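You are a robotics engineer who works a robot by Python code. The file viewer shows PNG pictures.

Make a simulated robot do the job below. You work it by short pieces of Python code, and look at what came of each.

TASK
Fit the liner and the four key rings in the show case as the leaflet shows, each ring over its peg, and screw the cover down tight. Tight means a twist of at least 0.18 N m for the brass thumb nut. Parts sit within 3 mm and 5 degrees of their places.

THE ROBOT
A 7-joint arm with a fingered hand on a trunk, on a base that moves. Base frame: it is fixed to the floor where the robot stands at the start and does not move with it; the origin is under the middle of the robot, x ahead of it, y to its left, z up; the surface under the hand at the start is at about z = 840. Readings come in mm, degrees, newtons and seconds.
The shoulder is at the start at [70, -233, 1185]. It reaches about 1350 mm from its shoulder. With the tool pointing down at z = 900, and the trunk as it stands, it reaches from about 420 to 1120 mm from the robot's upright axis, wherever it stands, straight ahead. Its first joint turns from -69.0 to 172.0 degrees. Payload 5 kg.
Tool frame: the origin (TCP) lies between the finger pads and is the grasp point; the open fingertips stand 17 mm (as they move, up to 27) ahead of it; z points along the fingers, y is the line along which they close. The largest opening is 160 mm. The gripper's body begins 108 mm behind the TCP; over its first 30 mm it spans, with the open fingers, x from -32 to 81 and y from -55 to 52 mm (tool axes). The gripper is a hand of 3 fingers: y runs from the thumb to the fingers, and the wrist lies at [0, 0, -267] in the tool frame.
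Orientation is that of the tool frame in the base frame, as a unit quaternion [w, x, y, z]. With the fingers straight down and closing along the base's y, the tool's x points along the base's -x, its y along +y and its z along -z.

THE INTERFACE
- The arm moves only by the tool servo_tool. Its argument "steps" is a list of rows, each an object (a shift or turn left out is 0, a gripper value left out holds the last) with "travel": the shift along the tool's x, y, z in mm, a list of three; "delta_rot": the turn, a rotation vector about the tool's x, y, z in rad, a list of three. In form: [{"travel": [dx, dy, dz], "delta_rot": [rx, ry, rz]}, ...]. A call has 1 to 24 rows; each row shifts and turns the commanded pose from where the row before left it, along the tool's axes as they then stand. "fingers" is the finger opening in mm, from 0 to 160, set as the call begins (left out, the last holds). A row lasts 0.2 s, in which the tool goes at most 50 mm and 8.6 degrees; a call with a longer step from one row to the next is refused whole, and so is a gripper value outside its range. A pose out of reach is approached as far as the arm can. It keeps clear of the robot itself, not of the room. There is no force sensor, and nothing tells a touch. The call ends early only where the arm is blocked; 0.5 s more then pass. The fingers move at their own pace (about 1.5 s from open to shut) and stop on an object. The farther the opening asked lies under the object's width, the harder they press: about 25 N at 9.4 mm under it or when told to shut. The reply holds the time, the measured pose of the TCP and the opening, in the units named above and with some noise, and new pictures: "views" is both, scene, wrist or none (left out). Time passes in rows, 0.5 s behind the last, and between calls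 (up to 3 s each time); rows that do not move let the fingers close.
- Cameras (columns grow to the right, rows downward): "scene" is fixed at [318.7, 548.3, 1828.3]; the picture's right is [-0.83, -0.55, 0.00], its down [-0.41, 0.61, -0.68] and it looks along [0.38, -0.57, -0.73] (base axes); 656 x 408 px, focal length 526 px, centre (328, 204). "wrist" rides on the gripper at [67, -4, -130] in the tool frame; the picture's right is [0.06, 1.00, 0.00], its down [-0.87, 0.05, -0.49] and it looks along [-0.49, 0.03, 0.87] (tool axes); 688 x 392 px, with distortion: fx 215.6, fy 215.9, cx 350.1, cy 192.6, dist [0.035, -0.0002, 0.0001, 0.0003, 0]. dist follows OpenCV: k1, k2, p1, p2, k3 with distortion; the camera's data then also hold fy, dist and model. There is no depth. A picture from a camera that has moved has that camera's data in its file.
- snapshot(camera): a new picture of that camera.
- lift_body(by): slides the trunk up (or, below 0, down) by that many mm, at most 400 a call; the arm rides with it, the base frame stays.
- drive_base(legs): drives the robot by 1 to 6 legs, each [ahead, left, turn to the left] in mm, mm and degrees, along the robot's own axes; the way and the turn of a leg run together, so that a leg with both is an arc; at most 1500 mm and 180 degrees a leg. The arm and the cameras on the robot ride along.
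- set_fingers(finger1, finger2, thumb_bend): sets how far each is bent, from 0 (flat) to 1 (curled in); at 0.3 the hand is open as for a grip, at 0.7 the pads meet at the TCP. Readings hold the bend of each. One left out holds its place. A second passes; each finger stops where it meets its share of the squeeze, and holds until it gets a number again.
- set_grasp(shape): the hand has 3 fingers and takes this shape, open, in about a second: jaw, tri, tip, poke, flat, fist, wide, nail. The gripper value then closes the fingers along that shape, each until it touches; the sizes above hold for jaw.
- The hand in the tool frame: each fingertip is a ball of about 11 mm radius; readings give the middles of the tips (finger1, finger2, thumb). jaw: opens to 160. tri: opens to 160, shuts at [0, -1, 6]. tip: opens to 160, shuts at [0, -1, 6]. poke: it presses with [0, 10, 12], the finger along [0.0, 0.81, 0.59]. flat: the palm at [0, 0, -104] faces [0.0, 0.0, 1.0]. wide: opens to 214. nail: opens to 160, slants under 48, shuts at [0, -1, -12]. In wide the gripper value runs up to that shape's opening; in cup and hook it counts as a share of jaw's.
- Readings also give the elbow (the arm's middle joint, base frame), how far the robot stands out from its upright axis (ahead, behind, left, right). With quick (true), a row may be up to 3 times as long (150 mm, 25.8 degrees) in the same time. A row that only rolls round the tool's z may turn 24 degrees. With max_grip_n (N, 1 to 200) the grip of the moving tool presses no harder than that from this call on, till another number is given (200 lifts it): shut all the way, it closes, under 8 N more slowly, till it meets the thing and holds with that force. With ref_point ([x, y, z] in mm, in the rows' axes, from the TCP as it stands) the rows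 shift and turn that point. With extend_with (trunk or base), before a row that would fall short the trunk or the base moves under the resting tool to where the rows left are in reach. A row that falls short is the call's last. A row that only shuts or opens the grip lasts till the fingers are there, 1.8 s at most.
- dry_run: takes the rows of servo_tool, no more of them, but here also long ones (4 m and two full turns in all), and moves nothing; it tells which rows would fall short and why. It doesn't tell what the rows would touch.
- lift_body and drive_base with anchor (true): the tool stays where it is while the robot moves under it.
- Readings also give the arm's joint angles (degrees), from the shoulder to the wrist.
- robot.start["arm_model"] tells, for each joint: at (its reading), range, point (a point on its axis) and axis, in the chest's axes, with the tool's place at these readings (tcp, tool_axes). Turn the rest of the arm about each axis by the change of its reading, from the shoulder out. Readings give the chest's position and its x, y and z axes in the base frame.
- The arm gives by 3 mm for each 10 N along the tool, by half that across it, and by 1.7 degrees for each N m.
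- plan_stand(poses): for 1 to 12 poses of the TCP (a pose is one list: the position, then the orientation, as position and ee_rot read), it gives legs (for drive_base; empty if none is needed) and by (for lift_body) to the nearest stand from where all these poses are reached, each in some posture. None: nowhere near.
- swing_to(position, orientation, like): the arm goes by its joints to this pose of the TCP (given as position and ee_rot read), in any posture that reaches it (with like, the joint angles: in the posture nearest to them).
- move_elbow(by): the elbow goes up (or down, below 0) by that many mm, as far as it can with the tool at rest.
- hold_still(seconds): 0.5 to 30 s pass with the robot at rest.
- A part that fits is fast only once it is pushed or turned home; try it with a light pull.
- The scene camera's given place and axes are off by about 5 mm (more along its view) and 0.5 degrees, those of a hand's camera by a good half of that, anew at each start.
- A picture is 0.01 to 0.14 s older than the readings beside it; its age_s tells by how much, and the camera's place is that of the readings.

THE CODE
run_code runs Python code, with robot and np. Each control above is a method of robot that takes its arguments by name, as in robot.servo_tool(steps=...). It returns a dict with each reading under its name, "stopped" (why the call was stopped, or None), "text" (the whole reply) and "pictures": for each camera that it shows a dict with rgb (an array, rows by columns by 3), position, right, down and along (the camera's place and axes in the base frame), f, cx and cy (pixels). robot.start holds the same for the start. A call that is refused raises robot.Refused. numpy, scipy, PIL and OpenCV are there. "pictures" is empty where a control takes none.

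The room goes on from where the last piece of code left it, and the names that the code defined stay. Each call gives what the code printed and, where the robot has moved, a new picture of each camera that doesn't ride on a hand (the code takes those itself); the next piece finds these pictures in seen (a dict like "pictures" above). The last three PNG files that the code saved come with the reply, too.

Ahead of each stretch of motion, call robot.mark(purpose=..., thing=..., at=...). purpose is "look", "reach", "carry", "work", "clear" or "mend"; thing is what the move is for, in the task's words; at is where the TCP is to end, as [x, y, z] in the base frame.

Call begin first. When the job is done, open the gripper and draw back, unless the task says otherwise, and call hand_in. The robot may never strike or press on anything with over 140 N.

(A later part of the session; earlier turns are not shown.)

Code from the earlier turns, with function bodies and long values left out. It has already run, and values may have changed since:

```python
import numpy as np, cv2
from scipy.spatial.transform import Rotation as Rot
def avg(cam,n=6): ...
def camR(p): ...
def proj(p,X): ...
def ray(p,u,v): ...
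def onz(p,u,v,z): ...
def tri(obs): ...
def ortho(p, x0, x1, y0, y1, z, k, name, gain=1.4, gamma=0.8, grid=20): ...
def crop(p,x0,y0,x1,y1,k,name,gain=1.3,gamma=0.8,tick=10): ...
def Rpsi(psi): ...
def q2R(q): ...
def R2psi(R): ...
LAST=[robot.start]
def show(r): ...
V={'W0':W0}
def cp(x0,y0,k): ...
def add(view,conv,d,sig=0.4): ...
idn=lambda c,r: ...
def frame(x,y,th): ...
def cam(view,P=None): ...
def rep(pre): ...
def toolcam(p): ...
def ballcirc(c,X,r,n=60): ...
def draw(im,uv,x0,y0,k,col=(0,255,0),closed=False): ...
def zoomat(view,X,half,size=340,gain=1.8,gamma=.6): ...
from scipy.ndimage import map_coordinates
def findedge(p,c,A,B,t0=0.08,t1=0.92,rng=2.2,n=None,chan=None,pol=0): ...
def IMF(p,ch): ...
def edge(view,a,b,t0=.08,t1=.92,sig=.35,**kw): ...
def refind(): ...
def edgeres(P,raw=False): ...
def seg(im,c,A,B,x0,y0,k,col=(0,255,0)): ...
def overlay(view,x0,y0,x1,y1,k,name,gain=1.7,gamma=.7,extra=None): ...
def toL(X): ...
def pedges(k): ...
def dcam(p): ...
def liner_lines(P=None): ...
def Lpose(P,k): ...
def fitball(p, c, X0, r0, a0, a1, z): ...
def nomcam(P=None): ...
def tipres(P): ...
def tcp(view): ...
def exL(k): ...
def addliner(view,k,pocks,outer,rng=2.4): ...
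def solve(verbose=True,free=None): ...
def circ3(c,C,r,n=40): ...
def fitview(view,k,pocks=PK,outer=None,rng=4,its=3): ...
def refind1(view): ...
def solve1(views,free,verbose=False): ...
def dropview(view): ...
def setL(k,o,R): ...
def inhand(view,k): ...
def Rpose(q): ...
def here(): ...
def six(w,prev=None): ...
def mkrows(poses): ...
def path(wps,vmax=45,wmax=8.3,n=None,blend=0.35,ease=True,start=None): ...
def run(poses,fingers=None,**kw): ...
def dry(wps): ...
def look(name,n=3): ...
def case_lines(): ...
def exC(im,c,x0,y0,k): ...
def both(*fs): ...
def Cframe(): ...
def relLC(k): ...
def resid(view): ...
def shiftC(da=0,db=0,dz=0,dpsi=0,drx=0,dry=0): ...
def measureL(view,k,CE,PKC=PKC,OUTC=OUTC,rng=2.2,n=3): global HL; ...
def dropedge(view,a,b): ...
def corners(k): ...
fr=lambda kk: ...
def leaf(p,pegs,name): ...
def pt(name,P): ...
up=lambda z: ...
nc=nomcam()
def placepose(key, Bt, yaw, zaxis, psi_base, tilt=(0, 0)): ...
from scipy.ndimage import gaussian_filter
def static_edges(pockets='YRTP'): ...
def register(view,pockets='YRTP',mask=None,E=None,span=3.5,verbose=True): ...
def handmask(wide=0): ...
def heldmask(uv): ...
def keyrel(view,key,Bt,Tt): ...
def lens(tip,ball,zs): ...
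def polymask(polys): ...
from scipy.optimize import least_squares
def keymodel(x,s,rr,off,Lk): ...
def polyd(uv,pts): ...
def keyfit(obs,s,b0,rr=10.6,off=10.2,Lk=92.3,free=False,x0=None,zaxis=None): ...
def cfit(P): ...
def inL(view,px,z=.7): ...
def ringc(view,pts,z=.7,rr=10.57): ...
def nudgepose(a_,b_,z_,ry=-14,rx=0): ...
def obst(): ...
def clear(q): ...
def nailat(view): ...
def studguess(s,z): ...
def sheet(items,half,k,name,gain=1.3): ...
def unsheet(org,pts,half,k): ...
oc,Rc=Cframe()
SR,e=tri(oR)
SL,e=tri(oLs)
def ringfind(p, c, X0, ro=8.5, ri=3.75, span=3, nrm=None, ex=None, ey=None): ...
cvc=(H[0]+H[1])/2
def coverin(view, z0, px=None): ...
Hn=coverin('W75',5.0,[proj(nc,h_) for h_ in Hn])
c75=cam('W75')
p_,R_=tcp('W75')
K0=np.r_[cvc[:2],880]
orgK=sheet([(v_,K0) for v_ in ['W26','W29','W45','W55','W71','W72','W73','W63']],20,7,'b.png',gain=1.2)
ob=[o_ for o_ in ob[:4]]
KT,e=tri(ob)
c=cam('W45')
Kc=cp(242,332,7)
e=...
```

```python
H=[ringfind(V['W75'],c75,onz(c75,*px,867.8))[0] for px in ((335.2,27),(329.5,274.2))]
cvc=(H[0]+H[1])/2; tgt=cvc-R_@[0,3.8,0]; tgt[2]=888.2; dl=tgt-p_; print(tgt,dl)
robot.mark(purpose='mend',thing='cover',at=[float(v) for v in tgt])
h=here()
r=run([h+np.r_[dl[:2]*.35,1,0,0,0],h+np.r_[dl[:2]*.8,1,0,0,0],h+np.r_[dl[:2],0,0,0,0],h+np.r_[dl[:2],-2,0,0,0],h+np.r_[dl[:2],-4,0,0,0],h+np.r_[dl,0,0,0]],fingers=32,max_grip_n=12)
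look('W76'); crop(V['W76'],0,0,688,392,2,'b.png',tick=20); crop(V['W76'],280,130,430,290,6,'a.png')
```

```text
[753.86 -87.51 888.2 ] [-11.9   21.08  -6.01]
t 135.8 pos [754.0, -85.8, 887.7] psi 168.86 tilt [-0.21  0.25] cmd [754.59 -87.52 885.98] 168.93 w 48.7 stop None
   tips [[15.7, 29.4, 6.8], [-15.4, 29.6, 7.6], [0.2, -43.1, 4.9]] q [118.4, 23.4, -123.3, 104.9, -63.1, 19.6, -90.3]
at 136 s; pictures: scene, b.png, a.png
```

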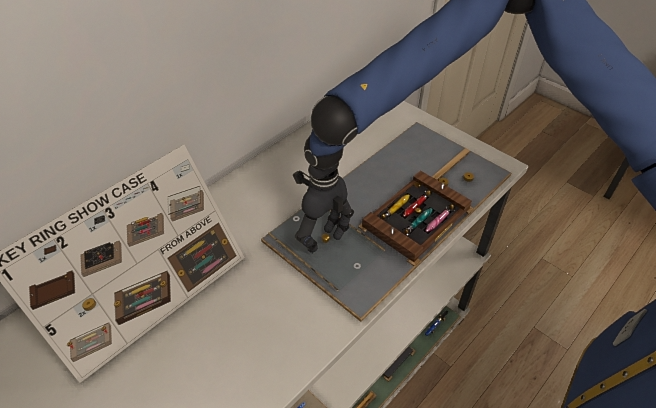

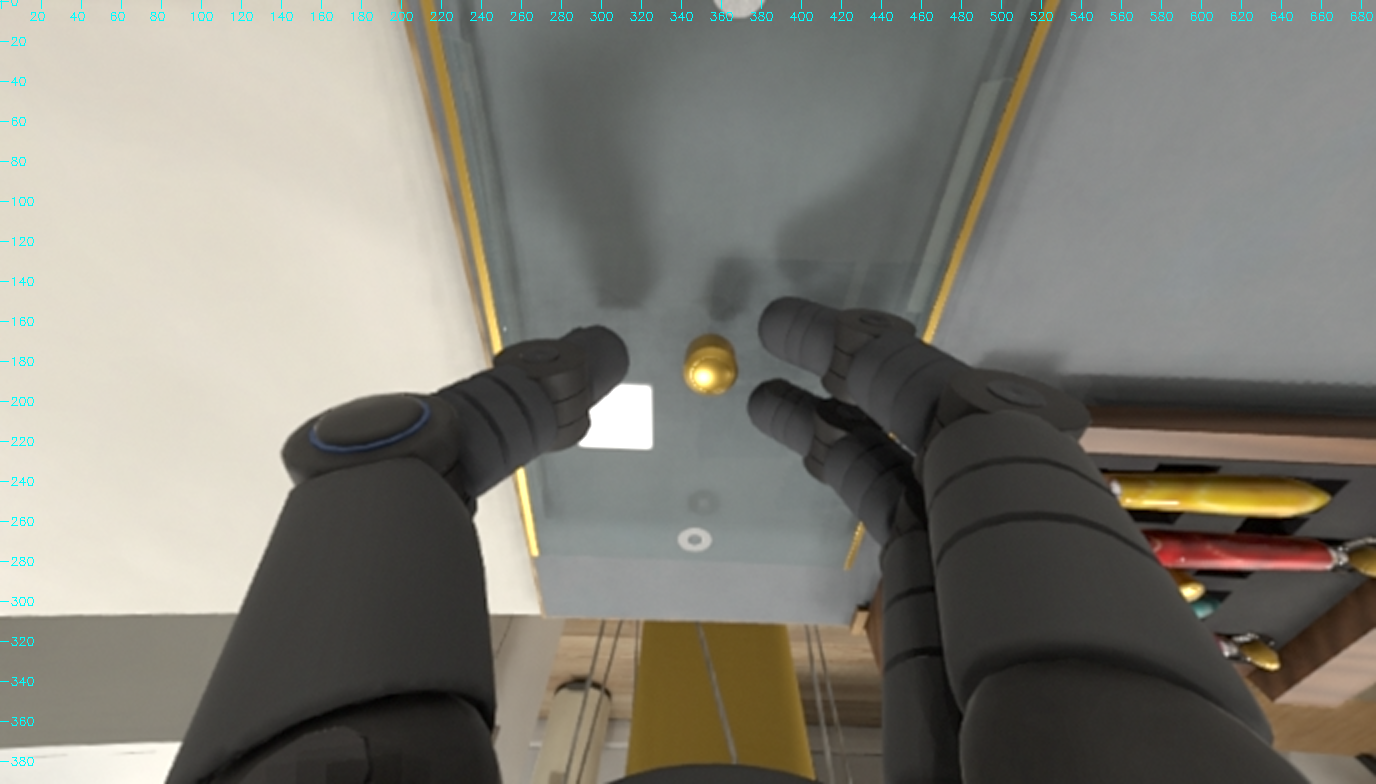

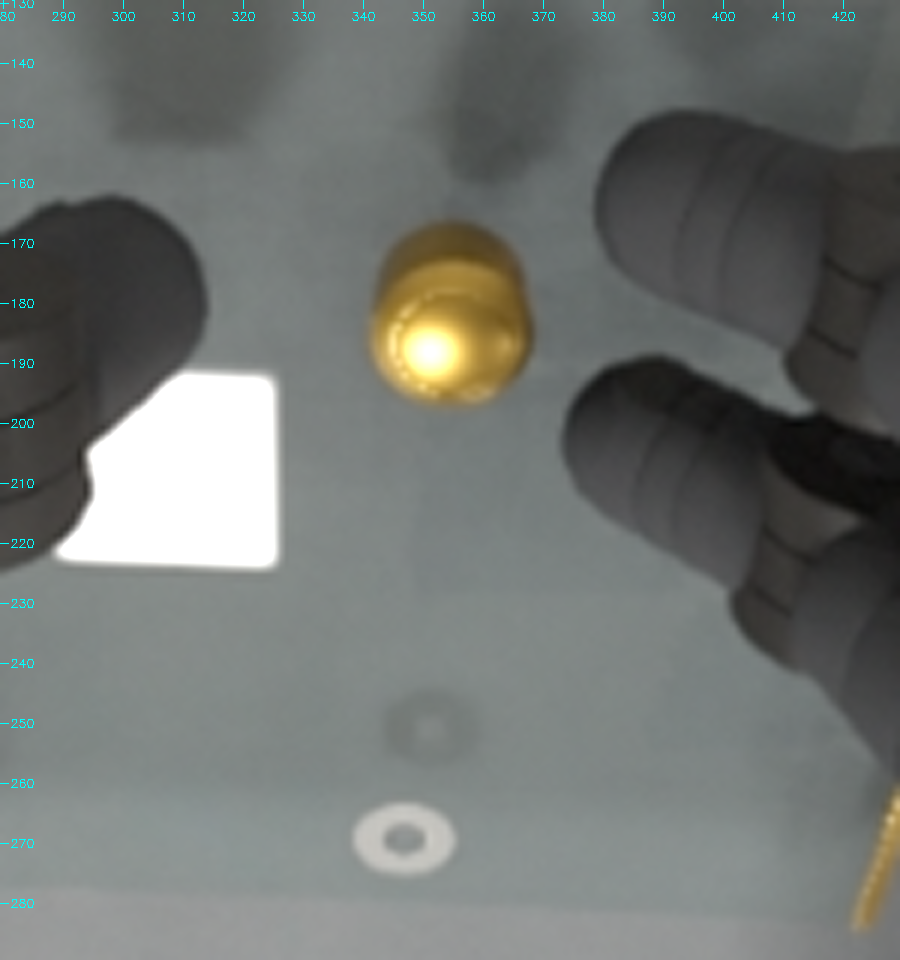

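```python
s_=robot.snapshot(camera='wrist'); print(s_['text'][:900])
K=cp(280,130,6)
print('knob top',onz(nc,*K(452,335),2.6))
print(ringfind(V['W76'],nc,onz(nc,*K(404,839),20),ro=8))
print('thumb inner',onz(nc,*K(207,300),5),'f1',onz(nc,*K(596,210),6.5),'f2',onz(nc,*K(562,440),6.5))
```

```text
taken
knob top [-0.04  2.36  2.6 ]
(array([-100.08,    2.41,   20.  ]), np.float64(7.982271604852308), np.float64(3.4000000000000012), np.float64(23.83529192755181))
thumb inner [  1.38 -24.96   5.  ] f1 [14.08 17.01  6.5 ] f2 [-15.33  16.73   6.5 ]
at 136 s; pictures: none, as the robot has not moved
```

```python
look('W77'); crop(V['W77'],240,130,430,290,5,'a.png')
```

```text
at 136 s; pictures: a.png
```

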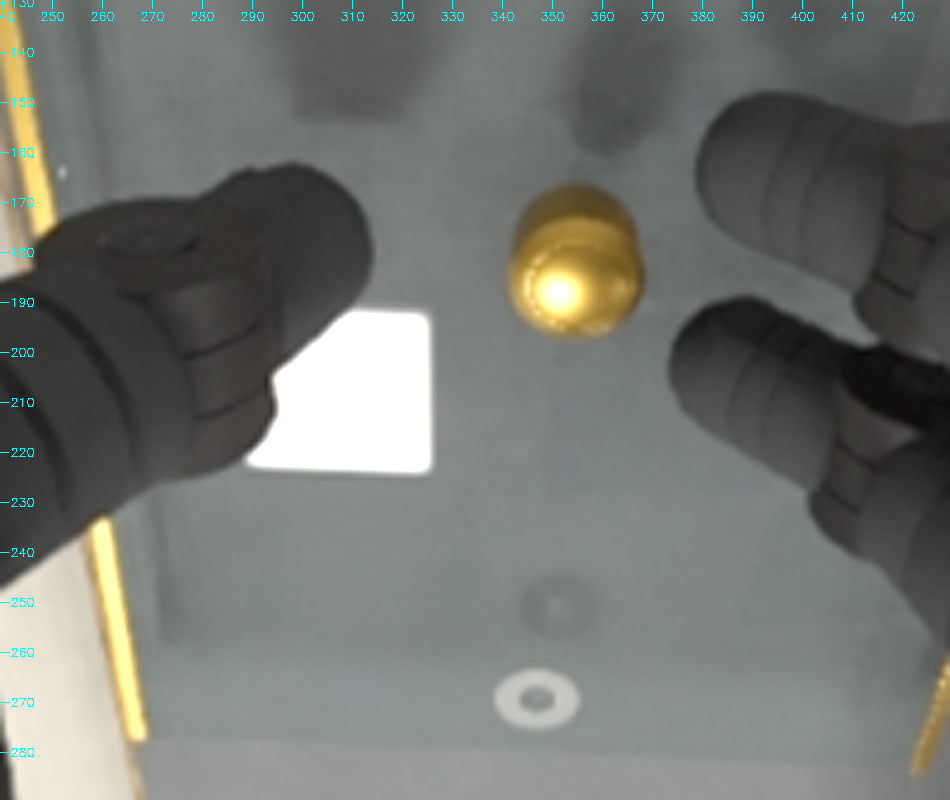

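```python
r=run([here()],fingers=0,max_grip_n=12)
look('W78'); crop(V['W78'],240,130,430,290,5,'a.png')
print(ringfind(V['W78'],nc,onz(nc,346.8,269.3,20.3),ro=8))
```

```text
t 137.7 pos [754.0, -85.9, 887.2] psi 168.86 tilt [-0.22  0.14] cmd [754.59 -87.52 885.98] 168.93 w 7.6 stop None
   tips [[15.1, 11.1, 5.9], [-15.0, 11.4, 6.1], [0.9, -15.9, 4.3]] q [118.4, 23.4, -123.3, 104.9, -63.1, 19.6, -90.3]
(array([-101.06,    1.78,   20.3 ]), np.float64(8.00939969702241), np.float64(3.5000000000000013), np.float64(25.54285350162019))
at 138 s; pictures: scene, a.png
```

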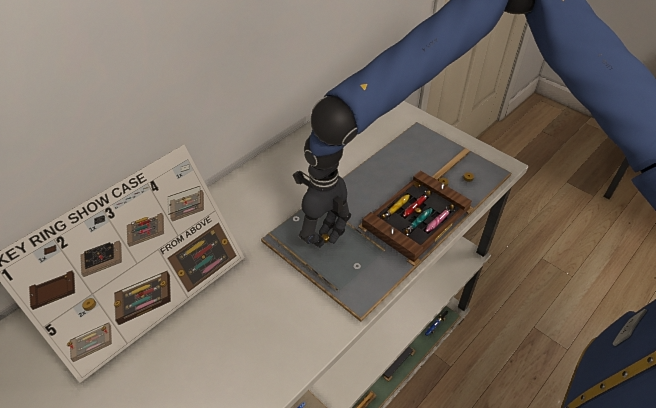

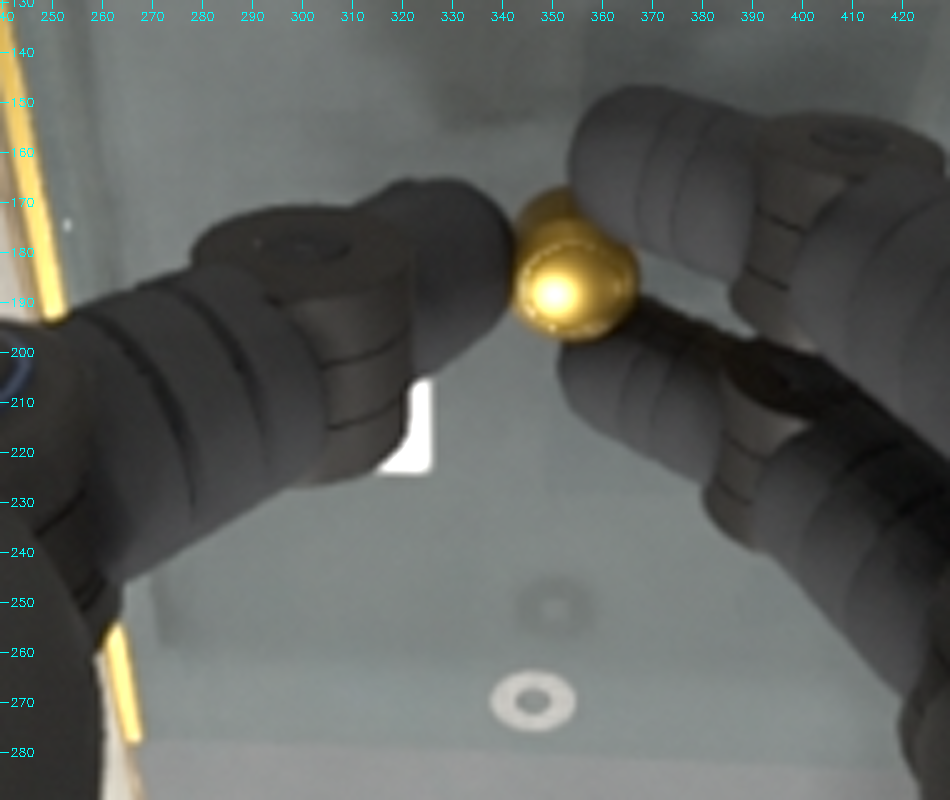

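```python
robot.mark(purpose='carry',thing='cover',at=[613.9,-287.0,909.0])
r=run([up(3),up(7),up(10)])
look('W79'); crop(V['W79'],240,130,430,290,5,'a.png'); crop(V['W79'],0,0,688,392,2,'b.png',tick=20)
print(ringfind(V['W79'],nc,onz(nc,346.2,269.6,20.3),ro=8))
```

```text
t 138.8 pos [751.3, -86.3, 898.8] psi 168.86 tilt [-0.21  0.25] cmd [754.59 -87.52 895.98] 168.93 w 5.8 stop None
   tips [[14.8, 10.1, 6.2], [-15.0, 11.4, 6.1], [0.9, -15.9, 4.3]] q [119.3, 23.4, -123.5, 105.2, -63.0, 20.3, -90.1]
(array([-98.43,   1.44,  20.3 ]), np.float64(7.85200028471878), np.float64(3.4000000000000012), np.float64(24.897074029454505))
at 139 s; pictures: scene, a.png, b.png
```

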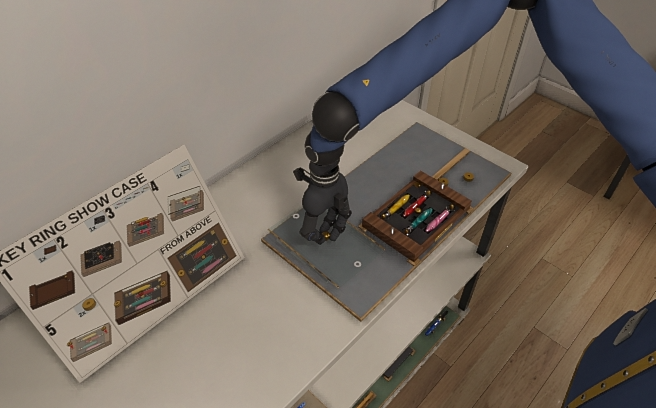

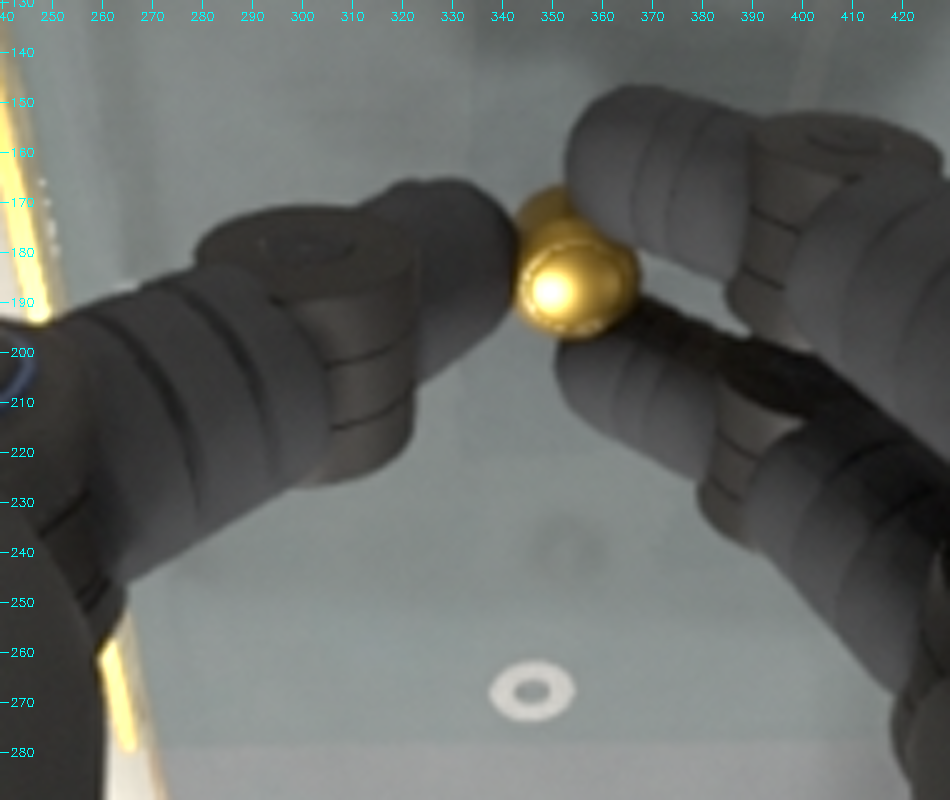

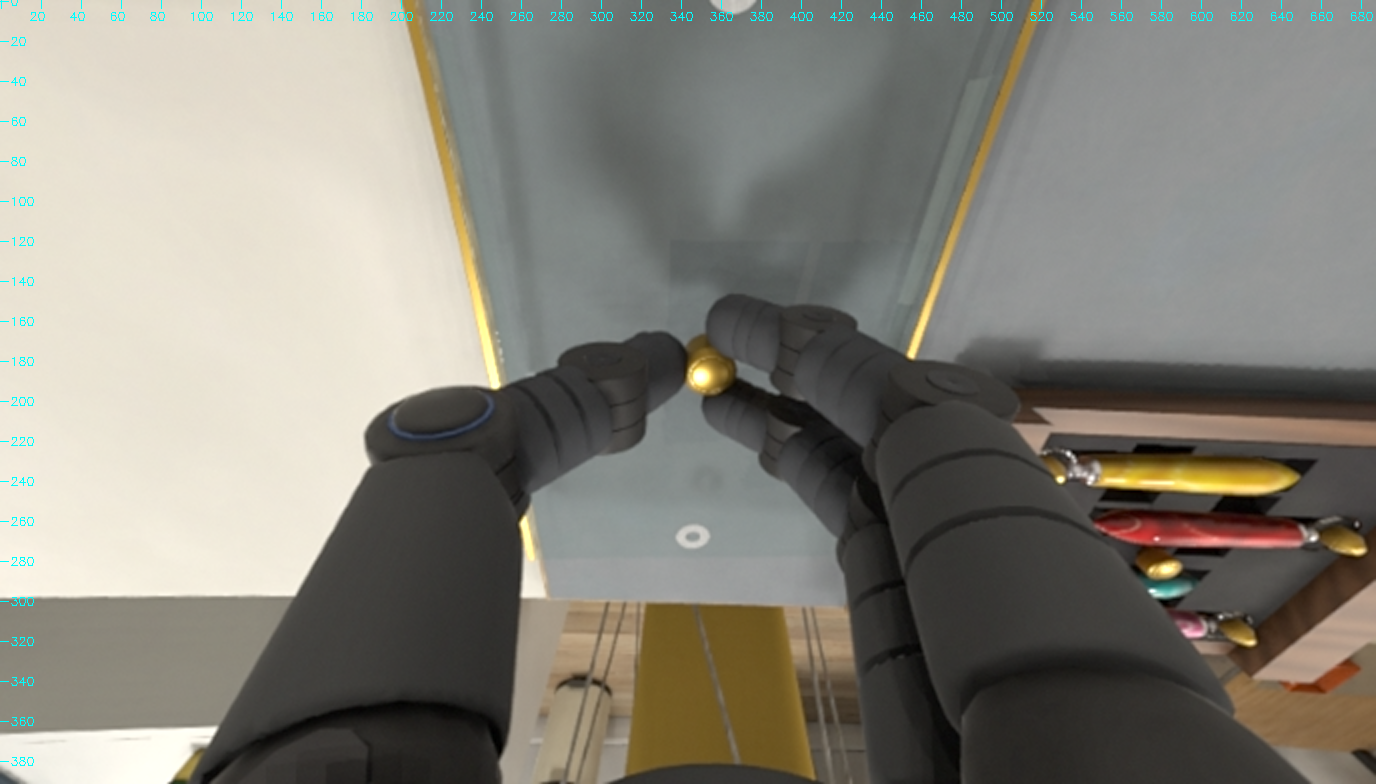

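```python
def cvT(x):
    return np.array(x[:3]),Rot.from_rotvec(np.radians(x[3:6])).as_matrix()   # cover frame in the tool: origin top centre, z down
def trimpts(view,x,hw=77.2,zt=0,mask=None,rng=7):
    o_,R_=cvT(x); g=V[view]['rgb'].astype(float); g=gaussian_filter(g[...,0]+g[...,1]-2*g[...,2],.6); out=[]
    for s in (-1,1):
        for t in np.arange(-110,100,4.):
            P=o_+R_@[t,s*hw,zt]; q=proj(nc,P); d=proj(nc,P+R_[:,0])-q; d/=np.linalg.norm(d); n=np.array([-d[1],d[0]])
            if not(10<q[0]<678 and 3<q[1]<380): continue
            ss=np.arange(-rng,rng+.01,.25); Q=q+ss[:,None]*n
            if mask is not None and mask(Q[[0,len(Q)//2,-1]]).any(): continue
            v=map_coordinates(g,[Q[:,1],Q[:,0]],order=1); b=max(np.min(v[:len(v)//3]),np.min(v[-len(v)//3:])); m=v.max()
            if m-b<35: continue
            w=np.clip(v-(b+m)/2,0,None)
            if w[0]>0 or w[-1]>0: continue
            out.append((s,t,q+n*(w@ss)/w.sum()))
    return out
def ringpts(view,x,s,mask=None,ro=8.0,rng=2.0):
    o_,R_=cvT(x); g=gaussian_filter(V[view]['rgb'].astype(float)[...,2],.5); out=[]
    for a in np.linspace(0,2*np.pi,24,endpoint=False):
        rs=ro+np.arange(-rng,rng+.01,.1); Q=proj(nc,o_+np.c_[s*100.48+rs*np.cos(a),rs*np.sin(a),0*rs]@R_.T)
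        if Q[:,1].min()<0.5 or (mask is not None and mask(Q[[0,-1]]).any()): continue
        v=map_coordinates(g,[Q[:,1],Q[:,0]],order=1); d=-np.gradient(v); i=np.argmax(d)
        if v[:i+1].max()-v[i:].min()<25 or i in(0,len(d)-1): continue
        lv=(v[:i+1].max()+v[i:].min())/2; j=np.argmax(v[:i+1]); k=j+np.argmax(v[j:]<lv); fr=(v[k-1]-lv)/(v[k-1]-v[k]+1e-9)
        out.append((s,Q[k-1]+(Q[k]-Q[k-1])*fr))
    return out
TRIM=[77.2,0.0]
def coverfit(view,x0,mask=None,knob=None,free=False,verbose=True,rings=(1,-1)):
    x=np.array(list(x0)+(TRIM if free else []),float)
    for it in range(4):
        hw,zt=(x[6:8] if free else TRIM)
        tp=trimpts(view,x,hw,zt,mask,rng=9 if it==0 else 6); rp=sum([ringpts(view,x,s,mask,rng=3 if it<2 else 1.8) for s in rings],[])
        def res(x):
            o_,R_=cvT(x); hw,zt=(x[6:8] if free else TRIM); e=[]
            for s,t,q in tp:
                P=o_+R_@[t,s*hw,zt]; a=proj(nc,P); d=proj(nc,P+R_[:,0])-a; d/=np.linalg.norm(d); e.append((q-a)@[-d[1],d[0]]*.6)
            tt=np.linspace(0,2*np.pi,73)
            for s in rings:
                pts=[q for s_,q in rp if s_==s]
                if pts: e+=list(polyd(proj(nc,o_+np.c_[s*100.48+8*np.cos(tt),8*np.sin(tt),0*tt]@R_.T),np.array(pts)))
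            if knob is not None: e+=list((proj(nc,o_+R_@[0,0,-17.3])-knob)*2)
            if free: e+=[x[3]*10]
            return np.array(e)
        so=least_squares(res,x,loss='soft_l1',f_scale=.3); x=so.x
    cov=np.linalg.pinv(so.jac.T@so.jac)*max(np.mean(so.fun**2),.02)
    if verbose: print(view,'cover in tool',x.round(2),'sd',np.sqrt(np.diag(cov)).round(2),'n',len(tp),[sum(1 for s_,q in rp if s_==s) for s in rings],'rms %.2f'%np.sqrt(np.mean(so.fun**2)))
    return x
JT=[(85,392),(178,235),(178,205),(235,190),(275,168),(345,162),(345,200),(325,230),(268,255),(265,392)]
JF=[(350,145),(430,148),(512,185),(620,300),(688,392),(415,392),(415,275),(378,240),(348,210)]
jawmask=polymask([JT,JF])
m76=polymask([[(80,392),(138,225),(160,195),(245,168),(315,160),(315,200),(295,228),(242,255),(252,392)],[(375,145),(460,155),(548,200),(660,330),(688,392),(435,392),(435,280),(400,240),(370,205)]])
x76=coverfit('W76',[0,2.4,20.3,0,0,0],m76,knob=cp(280,130,6)(452,335),free=True)
TRIM=list(x76[6:8])
x76=coverfit('W76',[0,2.4,20.3,0,0,0],m76,knob=cp(280,130,6)(452,335))
x78=coverfit('W78',[-.5,1.8,20.3,0,0,0],jawmask,knob=cp(240,130,5)(573,279))
x79=coverfit('W79',[0,.5,21,4,0,0],jawmask,knob=cp(240,130,5)(575,277))
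```

```text
W76 cover in tool [ 0.11  2.46 19.84 -0.    0.19  0.07 76.85 -0.88] sd [0.03 0.04 0.05 0.01 0.03 0.02 0.49 0.92] n 54 [5, 24] rms 0.07
W76 cover in tool [ 0.11  2.44 19.84 -0.03  0.19  0.07] sd [0.03 0.03 0.03 0.06 0.02 0.02] n 54 [5, 24] rms 0.07
W78 cover in tool [ 0.21  1.87 19.3  -0.07  0.18  0.06] sd [0.03 0.03 0.03 0.06 0.02 0.02] n 45 [4, 24] rms 0.05
W79 cover in tool [ 0.53  1.16 19.74  3.18  1.07 -0.23] sd [0.04 0.03 0.03 0.06 0.03 0.02] n 45 [2, 24] rms 0.07
at 139 s; pictures: none, as the robot has not moved
```

```python
r=robot.hold_still(seconds=1.5); LAST.append(r); show(r)
look('W80'); crop(V['W80'],240,130,430,290,5,'a.png')
x80=coverfit('W80',x79,jawmask,knob=cp(240,130,5)(575,277))
```

```text
t 140.3 pos [751.7, -86.5, 898.8] psi 168.86 tilt [-0.21  0.25] cmd [754.59 -87.52 895.98] 168.93 w 5.7 stop None
   tips [[14.8, 10.1, 6.2], [-15.0, 11.4, 6.1], [0.9, -15.9, 4.3]] q [119.2, 23.4, -123.5, 105.2, -63.0, 20.3, -90.2]
W80 cover in tool [ 0.44  1.12 19.72  3.27  0.9  -0.47] sd [0.03 0.03 0.03 0.06 0.03 0.02] n 45 [3, 24] rms 0.07
at 140 s; pictures: scene, a.png
```

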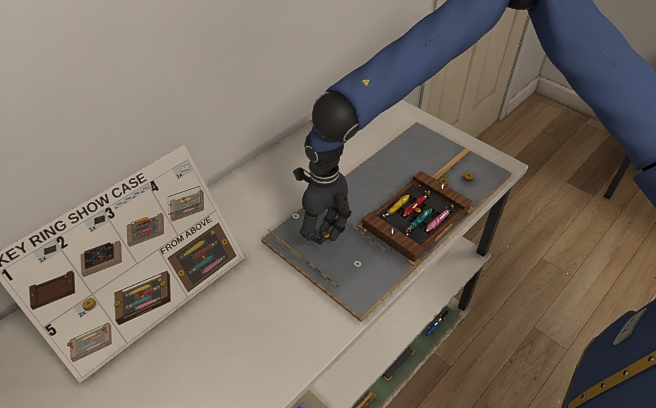

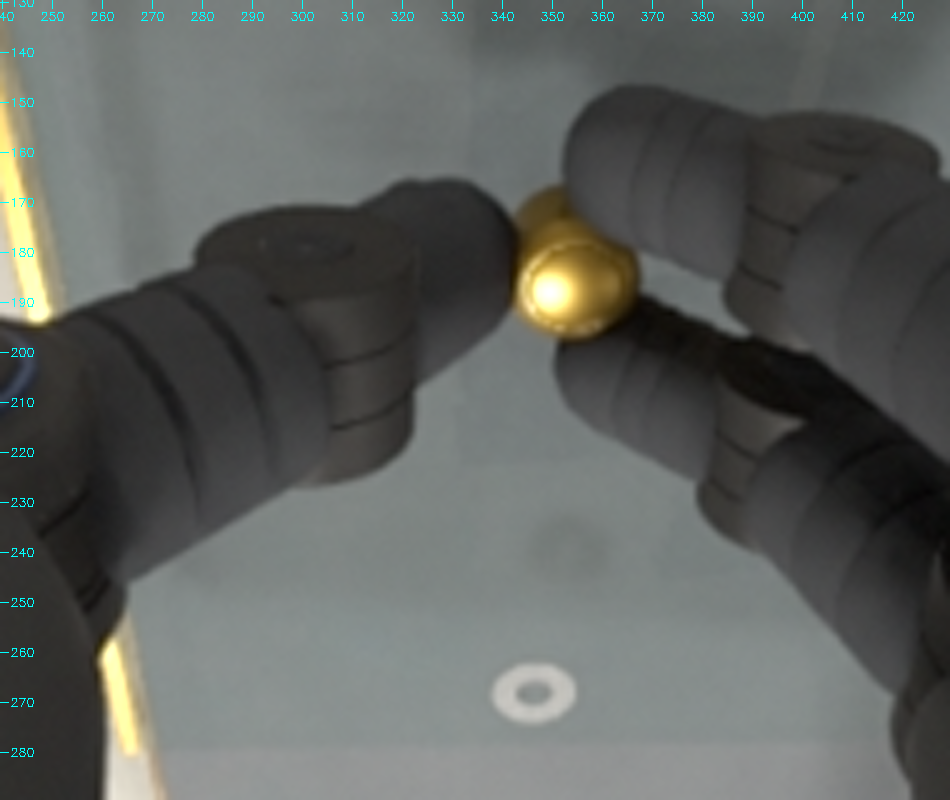

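```python
SM=(SR+SL)/2; psiS=np.degrees(np.arctan2(*(SL-SR)[1::-1]))
def R2q6(p,R_,psi0):
    so=least_squares(lambda v:Rot.from_matrix(Rpose(np.r_[0,0,0,v]).T@R_).as_rotvec(),[psi0,0,0]); return np.r_[p,so.x]
def coverpose(xc,ztop):
    o_,Rc_=cvT(xc); Rt=Rpsi(psiS)@Rc_.T; return R2q6(np.r_[SM[:2],ztop]-Rt@o_,Rt,psiS)
qh=coverpose(x80,912.0); print(psiS,qh)
OFF=np.r_[-0.9,1.3,2.5,0,0,0]
h=here(); q=qh-OFF
wps=[np.r_[h[0]-2,h[1]-2,945,h[3]-2,q[4],q[5]],np.r_[q[0]+3,q[1]+3,948,q[3]+2,q[4],q[5]],q]
ps=path(wps,vmax=19,wmax=6.5,blend=.25); print(len(ps)); print(ps.round(1))
dry(wps)
```

```text
80.03128993094153 [ 616.13 -287.31  931.63   79.56   -3.28   -0.89]
18
[[ 754.2  -87.9  905.   168.6   -0.6   -0.2]
 [ 753.5  -88.6  923.   167.8   -1.8   -0.5]
 [ 750.2  -93.2  938.8  165.5   -2.9   -0.8]
 [ 740.7 -107.1  943.3  159.3   -3.1   -0.9]
 [ 731.2 -121.2  945.   153.1   -3.2   -0.9]
 [ 721.6 -135.4  945.7  147.    -3.3   -0.9]
 [ 712.  -149.6  945.9  140.8   -3.3   -0.9]
 [ 702.4 -163.7  946.1  134.6   -3.3   -0.9]
 [ 692.8 -177.9  946.4  128.4   -3.3   -0.9]
 [ 683.3 -192.1  946.6  122.3   -3.3   -0.9]
 [ 673.7 -206.3  946.8  116.1   -3.3   -0.9]
 [ 664.1 -220.4  947.   109.9   -3.3   -0.9]
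 [ 654.5 -234.6  947.2  103.8   -3.3   -0.9]
 [ 644.9 -248.8  947.4   97.6   -3.3   -0.9]
 [ 635.3 -262.9  947.2   91.4   -3.3   -0.9]
 [ 625.8 -277.   946.3   85.2   -3.3   -0.9]
 [ 618.4 -287.2  937.9   80.5   -3.3   -0.9]
 [ 617.  -288.6  929.1   79.6   -3.3   -0.9]]
every row is in reach
at 140 s; pictures: scene
```

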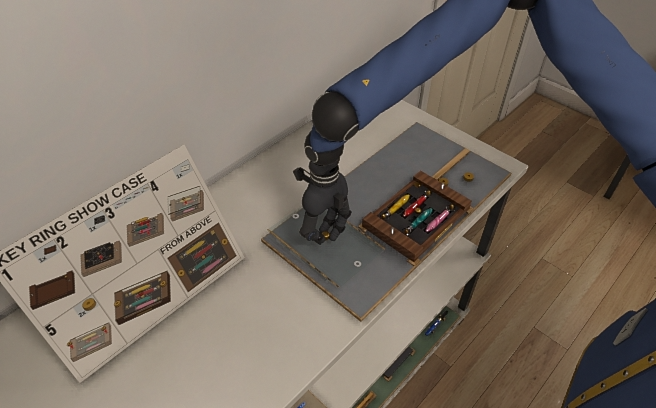

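```python
robot.mark(purpose='carry',thing='cover',at=[float(qh[0]),float(qh[1]),908.5])
r=run(ps)
look('W81',4); crop(V['W81'],0,0,688,392,2,'b.png',tick=20); crop(V['W81'],240,130,430,290,5,'a.png')
```

```text
t 144.4 pos [616.9, -288.1, 931.4] psi 79.65 tilt [-3.09  1.74] cmd [ 617.03 -288.61  929.13] 79.56 w 5.8 stop None
   tips [[14.8, 10.1, 6.2], [-15.0, 11.4, 6.1], [0.9, -15.9, 4.3]] q [125.1, 49.9, -121.9, 123.6, -74.4, 19.3, -9.9]
at 144 s; pictures: scene, b.png, a.png
```

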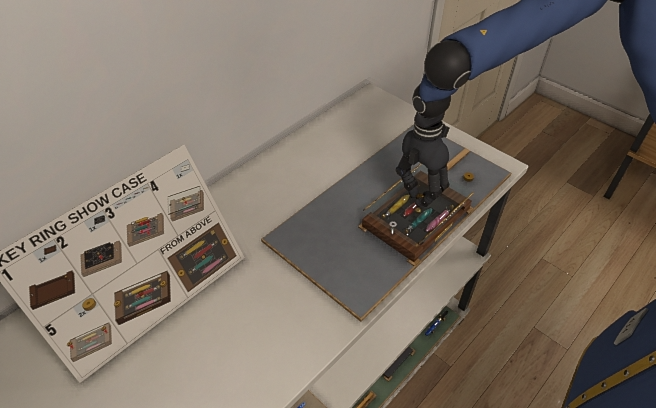

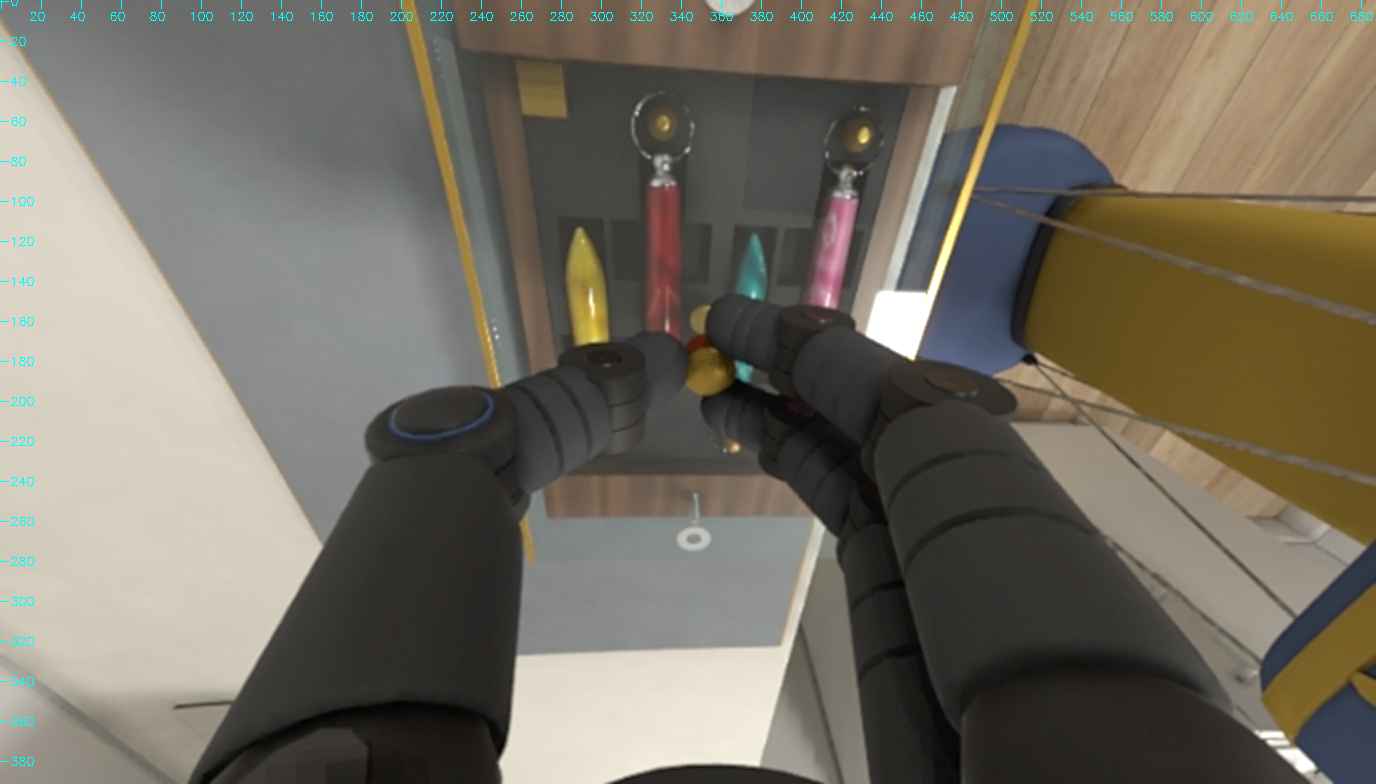

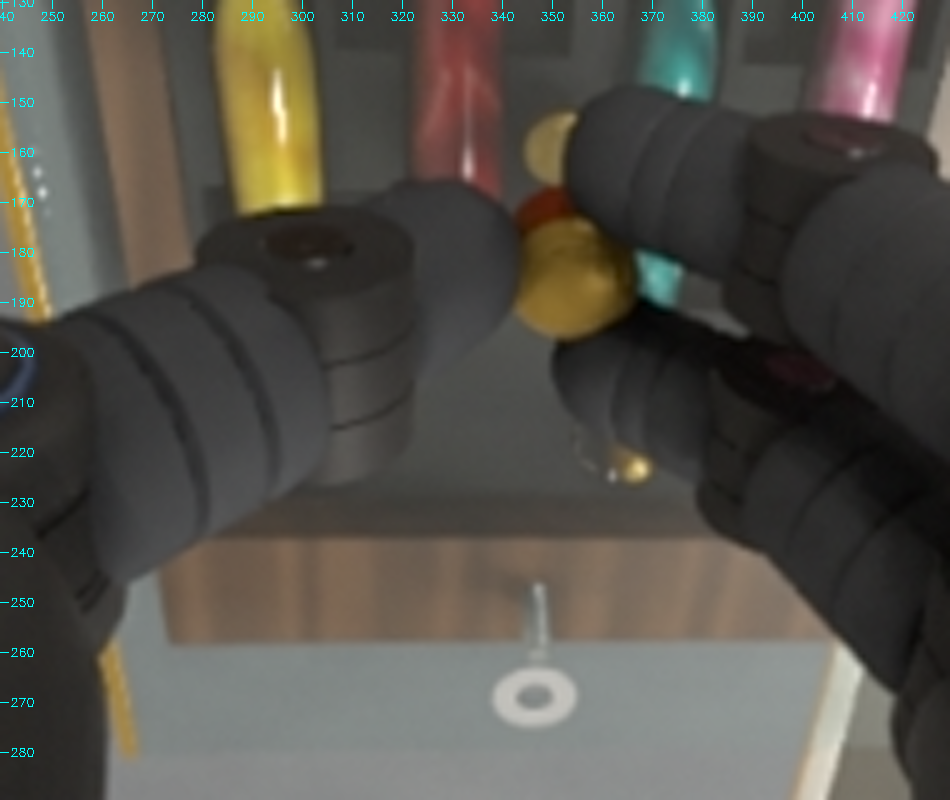

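```python
def coverrel(view,x0,knob=cp(240,130,5)(575,277)):
    xc=coverfit(view,x0,jawmask,knob=knob); register(view,pockets='',mask=jawmask)
    p_,R_=tcp(view); o_,Rc_=cvT(xc); Ow=p_+R_@o_; Rw=R_@Rc_; E=[]
    for s,S_,nm in((1,SR,'right'),(-1,SL,'left')):
        Hh=Ow+Rw@[s*100.48,0,2]; e=Rc.T@(Hh-S_); E.append(e); print(nm,'hole-stud (a,b,z mid-plate)',e.round(2))
    tl=Rc.T@Rw[:,2]; print('cover tilt a,b',np.degrees(tl[:2]).round(2),'top z %.2f'%Ow[2])
    da,db=-(E[0]+E[1])[:2]/2; dp=-np.degrees((E[0][1]-E[1][1])/200.96); print('-> da %.2f db %.2f dpsi %.2f'%(da,db,dp))
    return xc,da,db,dp
x81,da,db,dp=coverrel('W81',x80)
overlay('W81',200,0,530,300,3,'a.png',extra=exC)
```

```text
W81 cover in tool [ 0.31  1.07 19.66  3.22  0.46 -0.56] sd [0.04 0.03 0.03 0.07 0.03 0.02] n 45 [4, 24] rms 0.10
W81 coarse [-1.   0.5  0. ] edges 15 rms 0.13 tcp [ 617.52 -289.    931.58] off [ 0.49 -0.39  2.45] psi 79.71
right hole-stud (a,b,z mid-plate) [1.21 1.96 7.43]
left hole-stud (a,b,z mid-plate) [1.22 1.29 9.76]
cover tilt a,b [-0.62 -0.26] top z 912.01
-> da -1.22 db -1.63 dpsi -0.19
at 144 s; pictures: a.png
```

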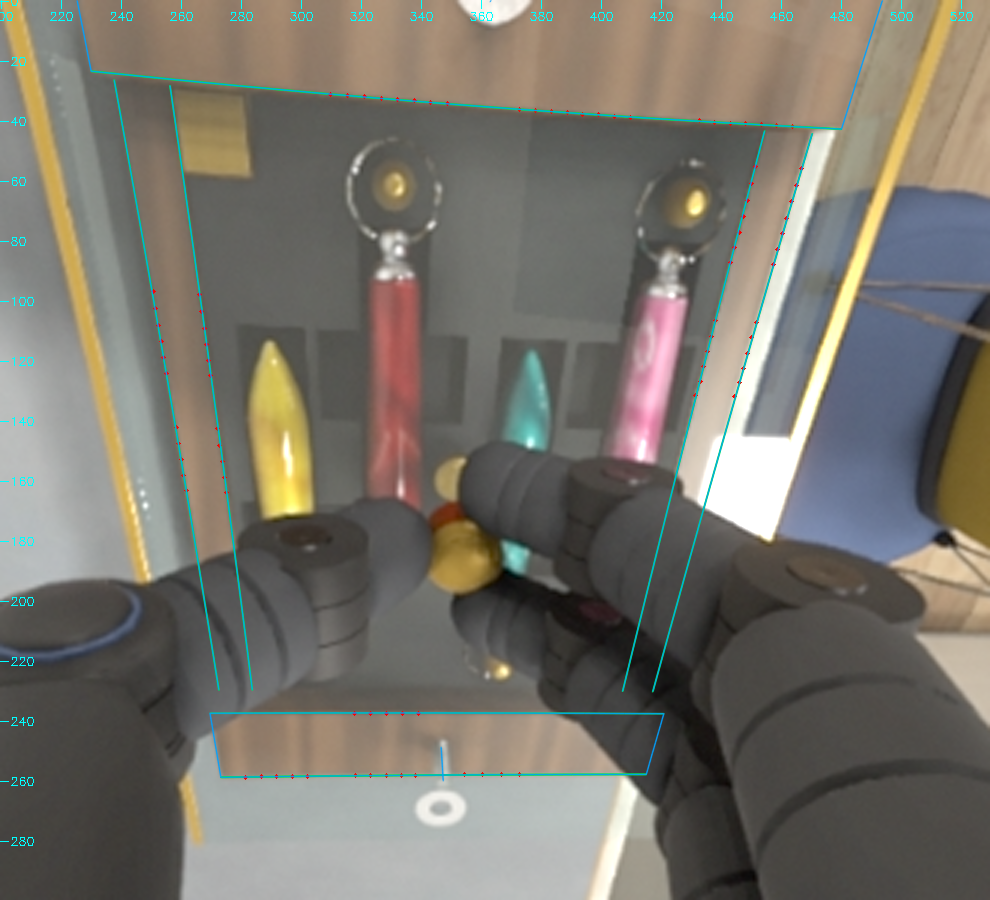

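```python
r=run([shiftC(da,db,-2,dp,0,.5),shiftC(da,db,-4.3,dp,0,.5)])
look('W82',4); x82,da,db,dp=coverrel('W82',x81)
crop(V['W82'],320,235,375,285,14,'a.png'); crop(V['W82'],335,0,395,30,14,'b.png',gain=1.1)
```

```text
t 145.0 pos [614.8, -286.5, 927.3] psi 79.14 tilt [-3.32  0.97] cmd [ 615.64 -287.13  924.83] 79.37 w 5.8 stop None
   tips [[14.8, 10.1, 6.2], [-15.0, 11.4, 6.1], [0.9, -15.9, 4.3]] q [124.7, 49.4, -121.9, 123.8, -74.5, 18.9, -8.9]
W82 cover in tool [ 0.32  1.06 19.68  3.28  0.4  -0.35] sd [0.04 0.03 0.03 0.07 0.03 0.02] n 45 [4, 24] rms 0.09
W82 coarse [ 0.  -0.5  0. ] edges 15 rms 0.15 tcp [ 615.64 -287.58  926.93] off [-0.   -0.45  2.1 ] psi 79.15
right hole-stud (a,b,z mid-plate) [ 0.41 -1.39  3.95]
left hole-stud (a,b,z mid-plate) [0.41 0.5  3.9 ]
cover tilt a,b [ 0.05 -0.17] top z 907.34
-> da -0.41 db 0.44 dpsi 0.54
at 145 s; pictures: scene, a.png, b.png
```

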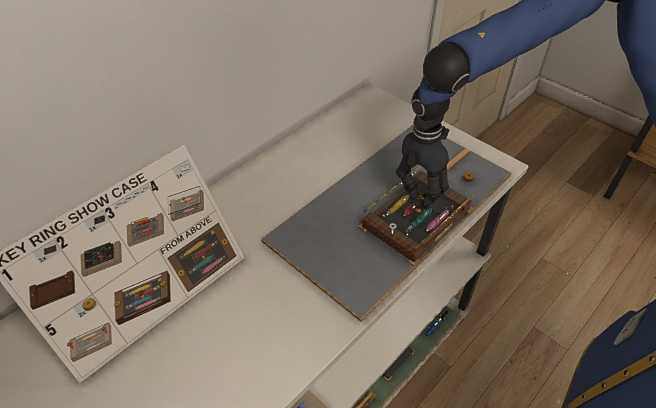

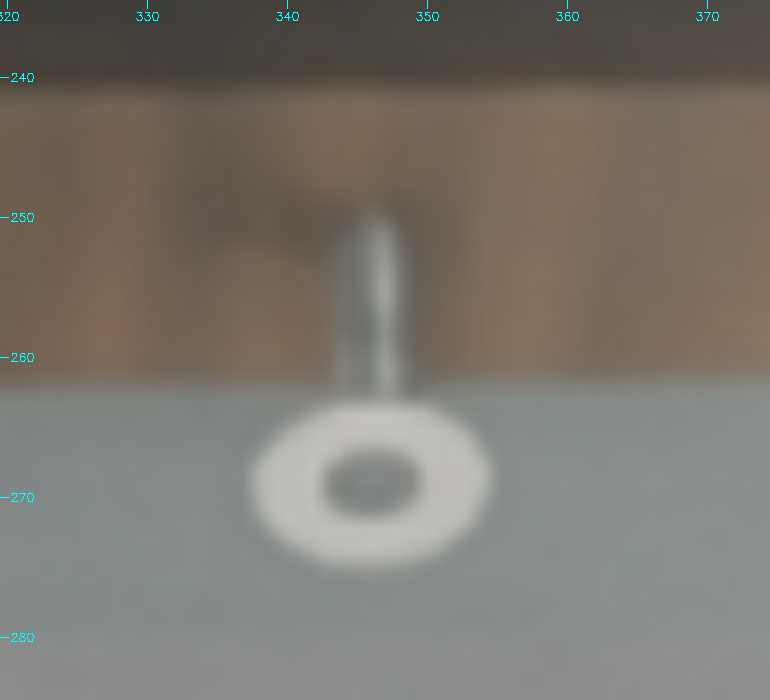

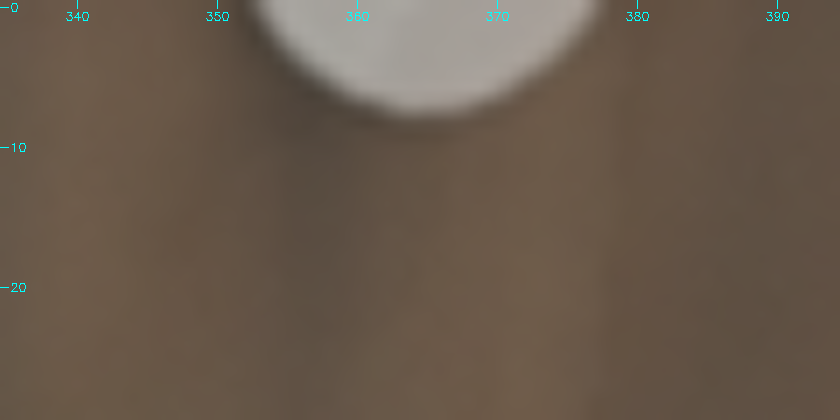

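```python
r=run([shiftC(-.3,.4,-1.0,.45)])
look('W83',4); x83,da,db,dp=coverrel('W83',x82)
crop(V['W83'],320,235,375,285,14,'a.png')
```

```text
t 145.5 pos [615.6, -287.7, 924.7] psi 79.62 tilt [-3.56  1.06] cmd [ 616.09 -286.9   923.83] 79.82 w 5.8 stop None
   tips [[14.8, 10.1, 6.2], [-15.0, 11.4, 6.1], [0.9, -15.9, 4.3]] q [124.6, 49.4, -122.0, 123.7, -74.5, 18.8, -9.5]
W83 cover in tool [ 0.34  1.09 19.7   3.27  0.46 -0.56] sd [0.04 0.03 0.03 0.06 0.03 0.02] n 45 [4, 24] rms 0.10
W83 coarse [0.  0.5 1. ] edges 17 rms 0.14 tcp [ 616.22 -287.88  925.83] off [ 0.13 -0.97  2.  ] psi 79.70
right hole-stud (a,b,z mid-plate) [0.62 0.48 2.83]
left hole-stud (a,b,z mid-plate) [ 0.61 -0.3   2.8 ]
cover tilt a,b [ 0.05 -0.33] top z 906.24
-> da -0.62 db -0.09 dpsi -0.22
at 145 s; pictures: scene, a.png
```

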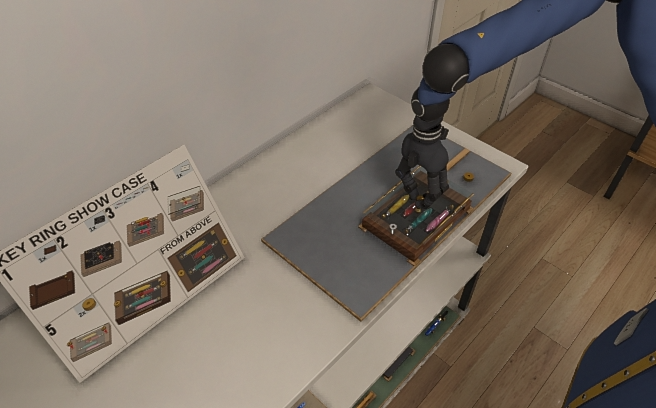

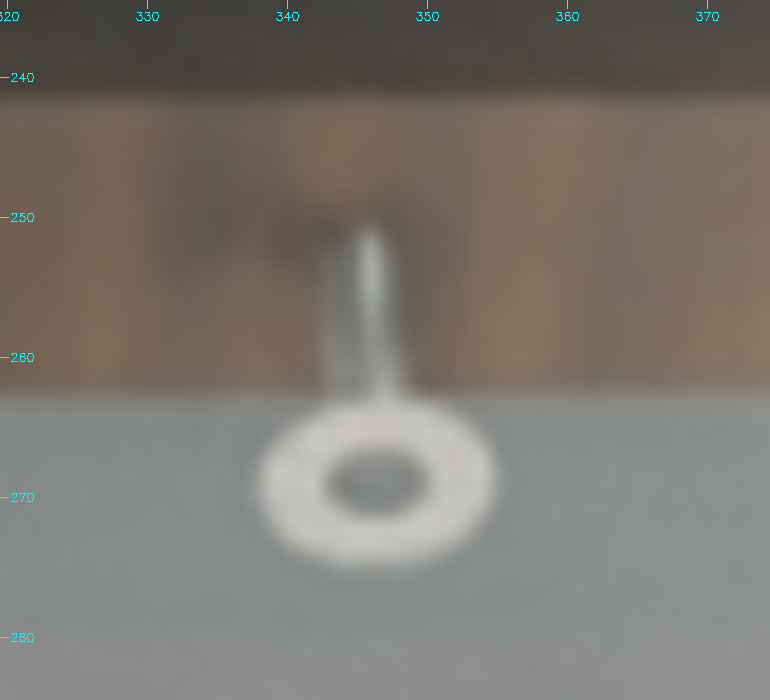

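```python
r=run([shiftC(-.5,0,-1.5),shiftC(-.5,0,-3.2),shiftC(-.5,0,-5)])
look('W84',4); x84,da,db,dp=coverrel('W84',x83)
crop(V['W84'],320,235,375,285,14,'a.png')
```

```text
t 146.3 pos [614.4, -285.6, 921.0] psi 79.62 tilt [-3.56  1.06] cmd [ 616.18 -286.41  918.83] 79.82 w 5.8 stop None
   tips [[14.8, 10.1, 6.2], [-15.0, 11.4, 6.1], [0.9, -15.9, 4.3]] q [124.0, 49.3, -122.0, 123.8, -74.2, 18.3, -9.1]
W84 cover in tool [ 0.39  1.08 19.68  3.24  0.57 -0.39] sd [0.03 0.03 0.03 0.07 0.03 0.02] n 45 [3, 24] rms 0.11
W84 coarse [ 1.   1.5 -1. ] edges 17 rms 0.14 tcp [ 615.52 -286.01  920.52] off [-0.66  0.4   1.69] psi 79.65
right hole-stud (a,b,z mid-plate) [-1.02 -0.9  -2.13]
left hole-stud (a,b,z mid-plate) [-1.02 -0.95 -2.83]
cover tilt a,b [ 0.24 -0.37] top z 900.94
-> da 1.02 db 0.92 dpsi -0.02
at 146 s; pictures: scene, a.png
```

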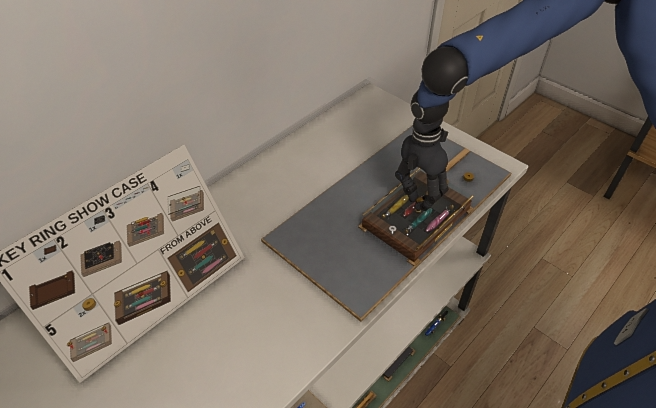

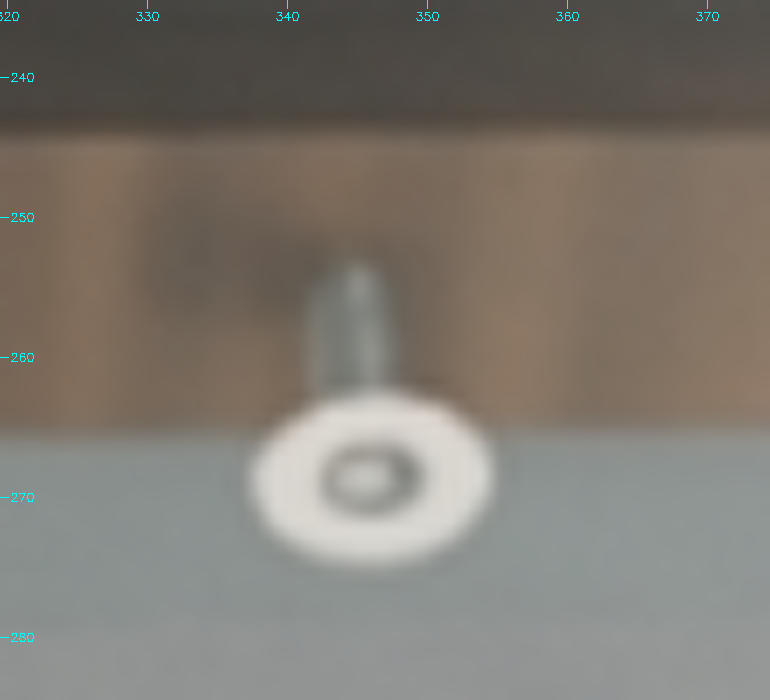

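```python
r=run([shiftC(.8,.7,-1.0),shiftC(.8,.7,-3),shiftC(.8,.7,-5.5)])
look('W85',4); x85,da,db,dp=coverrel('W85',x84)
crop(V['W85'],320,235,375,285,14,'a.png')
```

```text
t 147.2 pos [615.9, -286.8, 915.1] psi 79.62 tilt [-3.56  1.06] cmd [ 616.73 -287.32  913.33] 79.82 w 5.8 stop None
   tips [[14.8, 10.1, 6.2], [-15.0, 11.4, 6.1], [0.9, -15.9, 4.3]] q [123.5, 49.4, -122.1, 123.8, -74.0, 17.8, -9.3]
W85 cover in tool [ 0.3   1.07 19.71  3.24  0.44 -0.4 ] sd [0.04 0.03 0.03 0.07 0.03 0.02] n 45 [4, 20] rms 0.11
W85 coarse [-0.5 -0.5 -1. ] edges 13 rms 0.15 tcp [ 615.96 -287.27  914.9 ] off [-0.77  0.05  1.57] psi 79.67
right hole-stud (a,b,z mid-plate) [ 0.04 -0.19 -8.05]
left hole-stud (a,b,z mid-plate) [ 0.04 -0.3  -8.2 ]
cover tilt a,b [ 0.08 -0.32] top z 895.30
-> da -0.04 db 0.24 dpsi -0.03
at 147 s; pictures: scene, a.png
```

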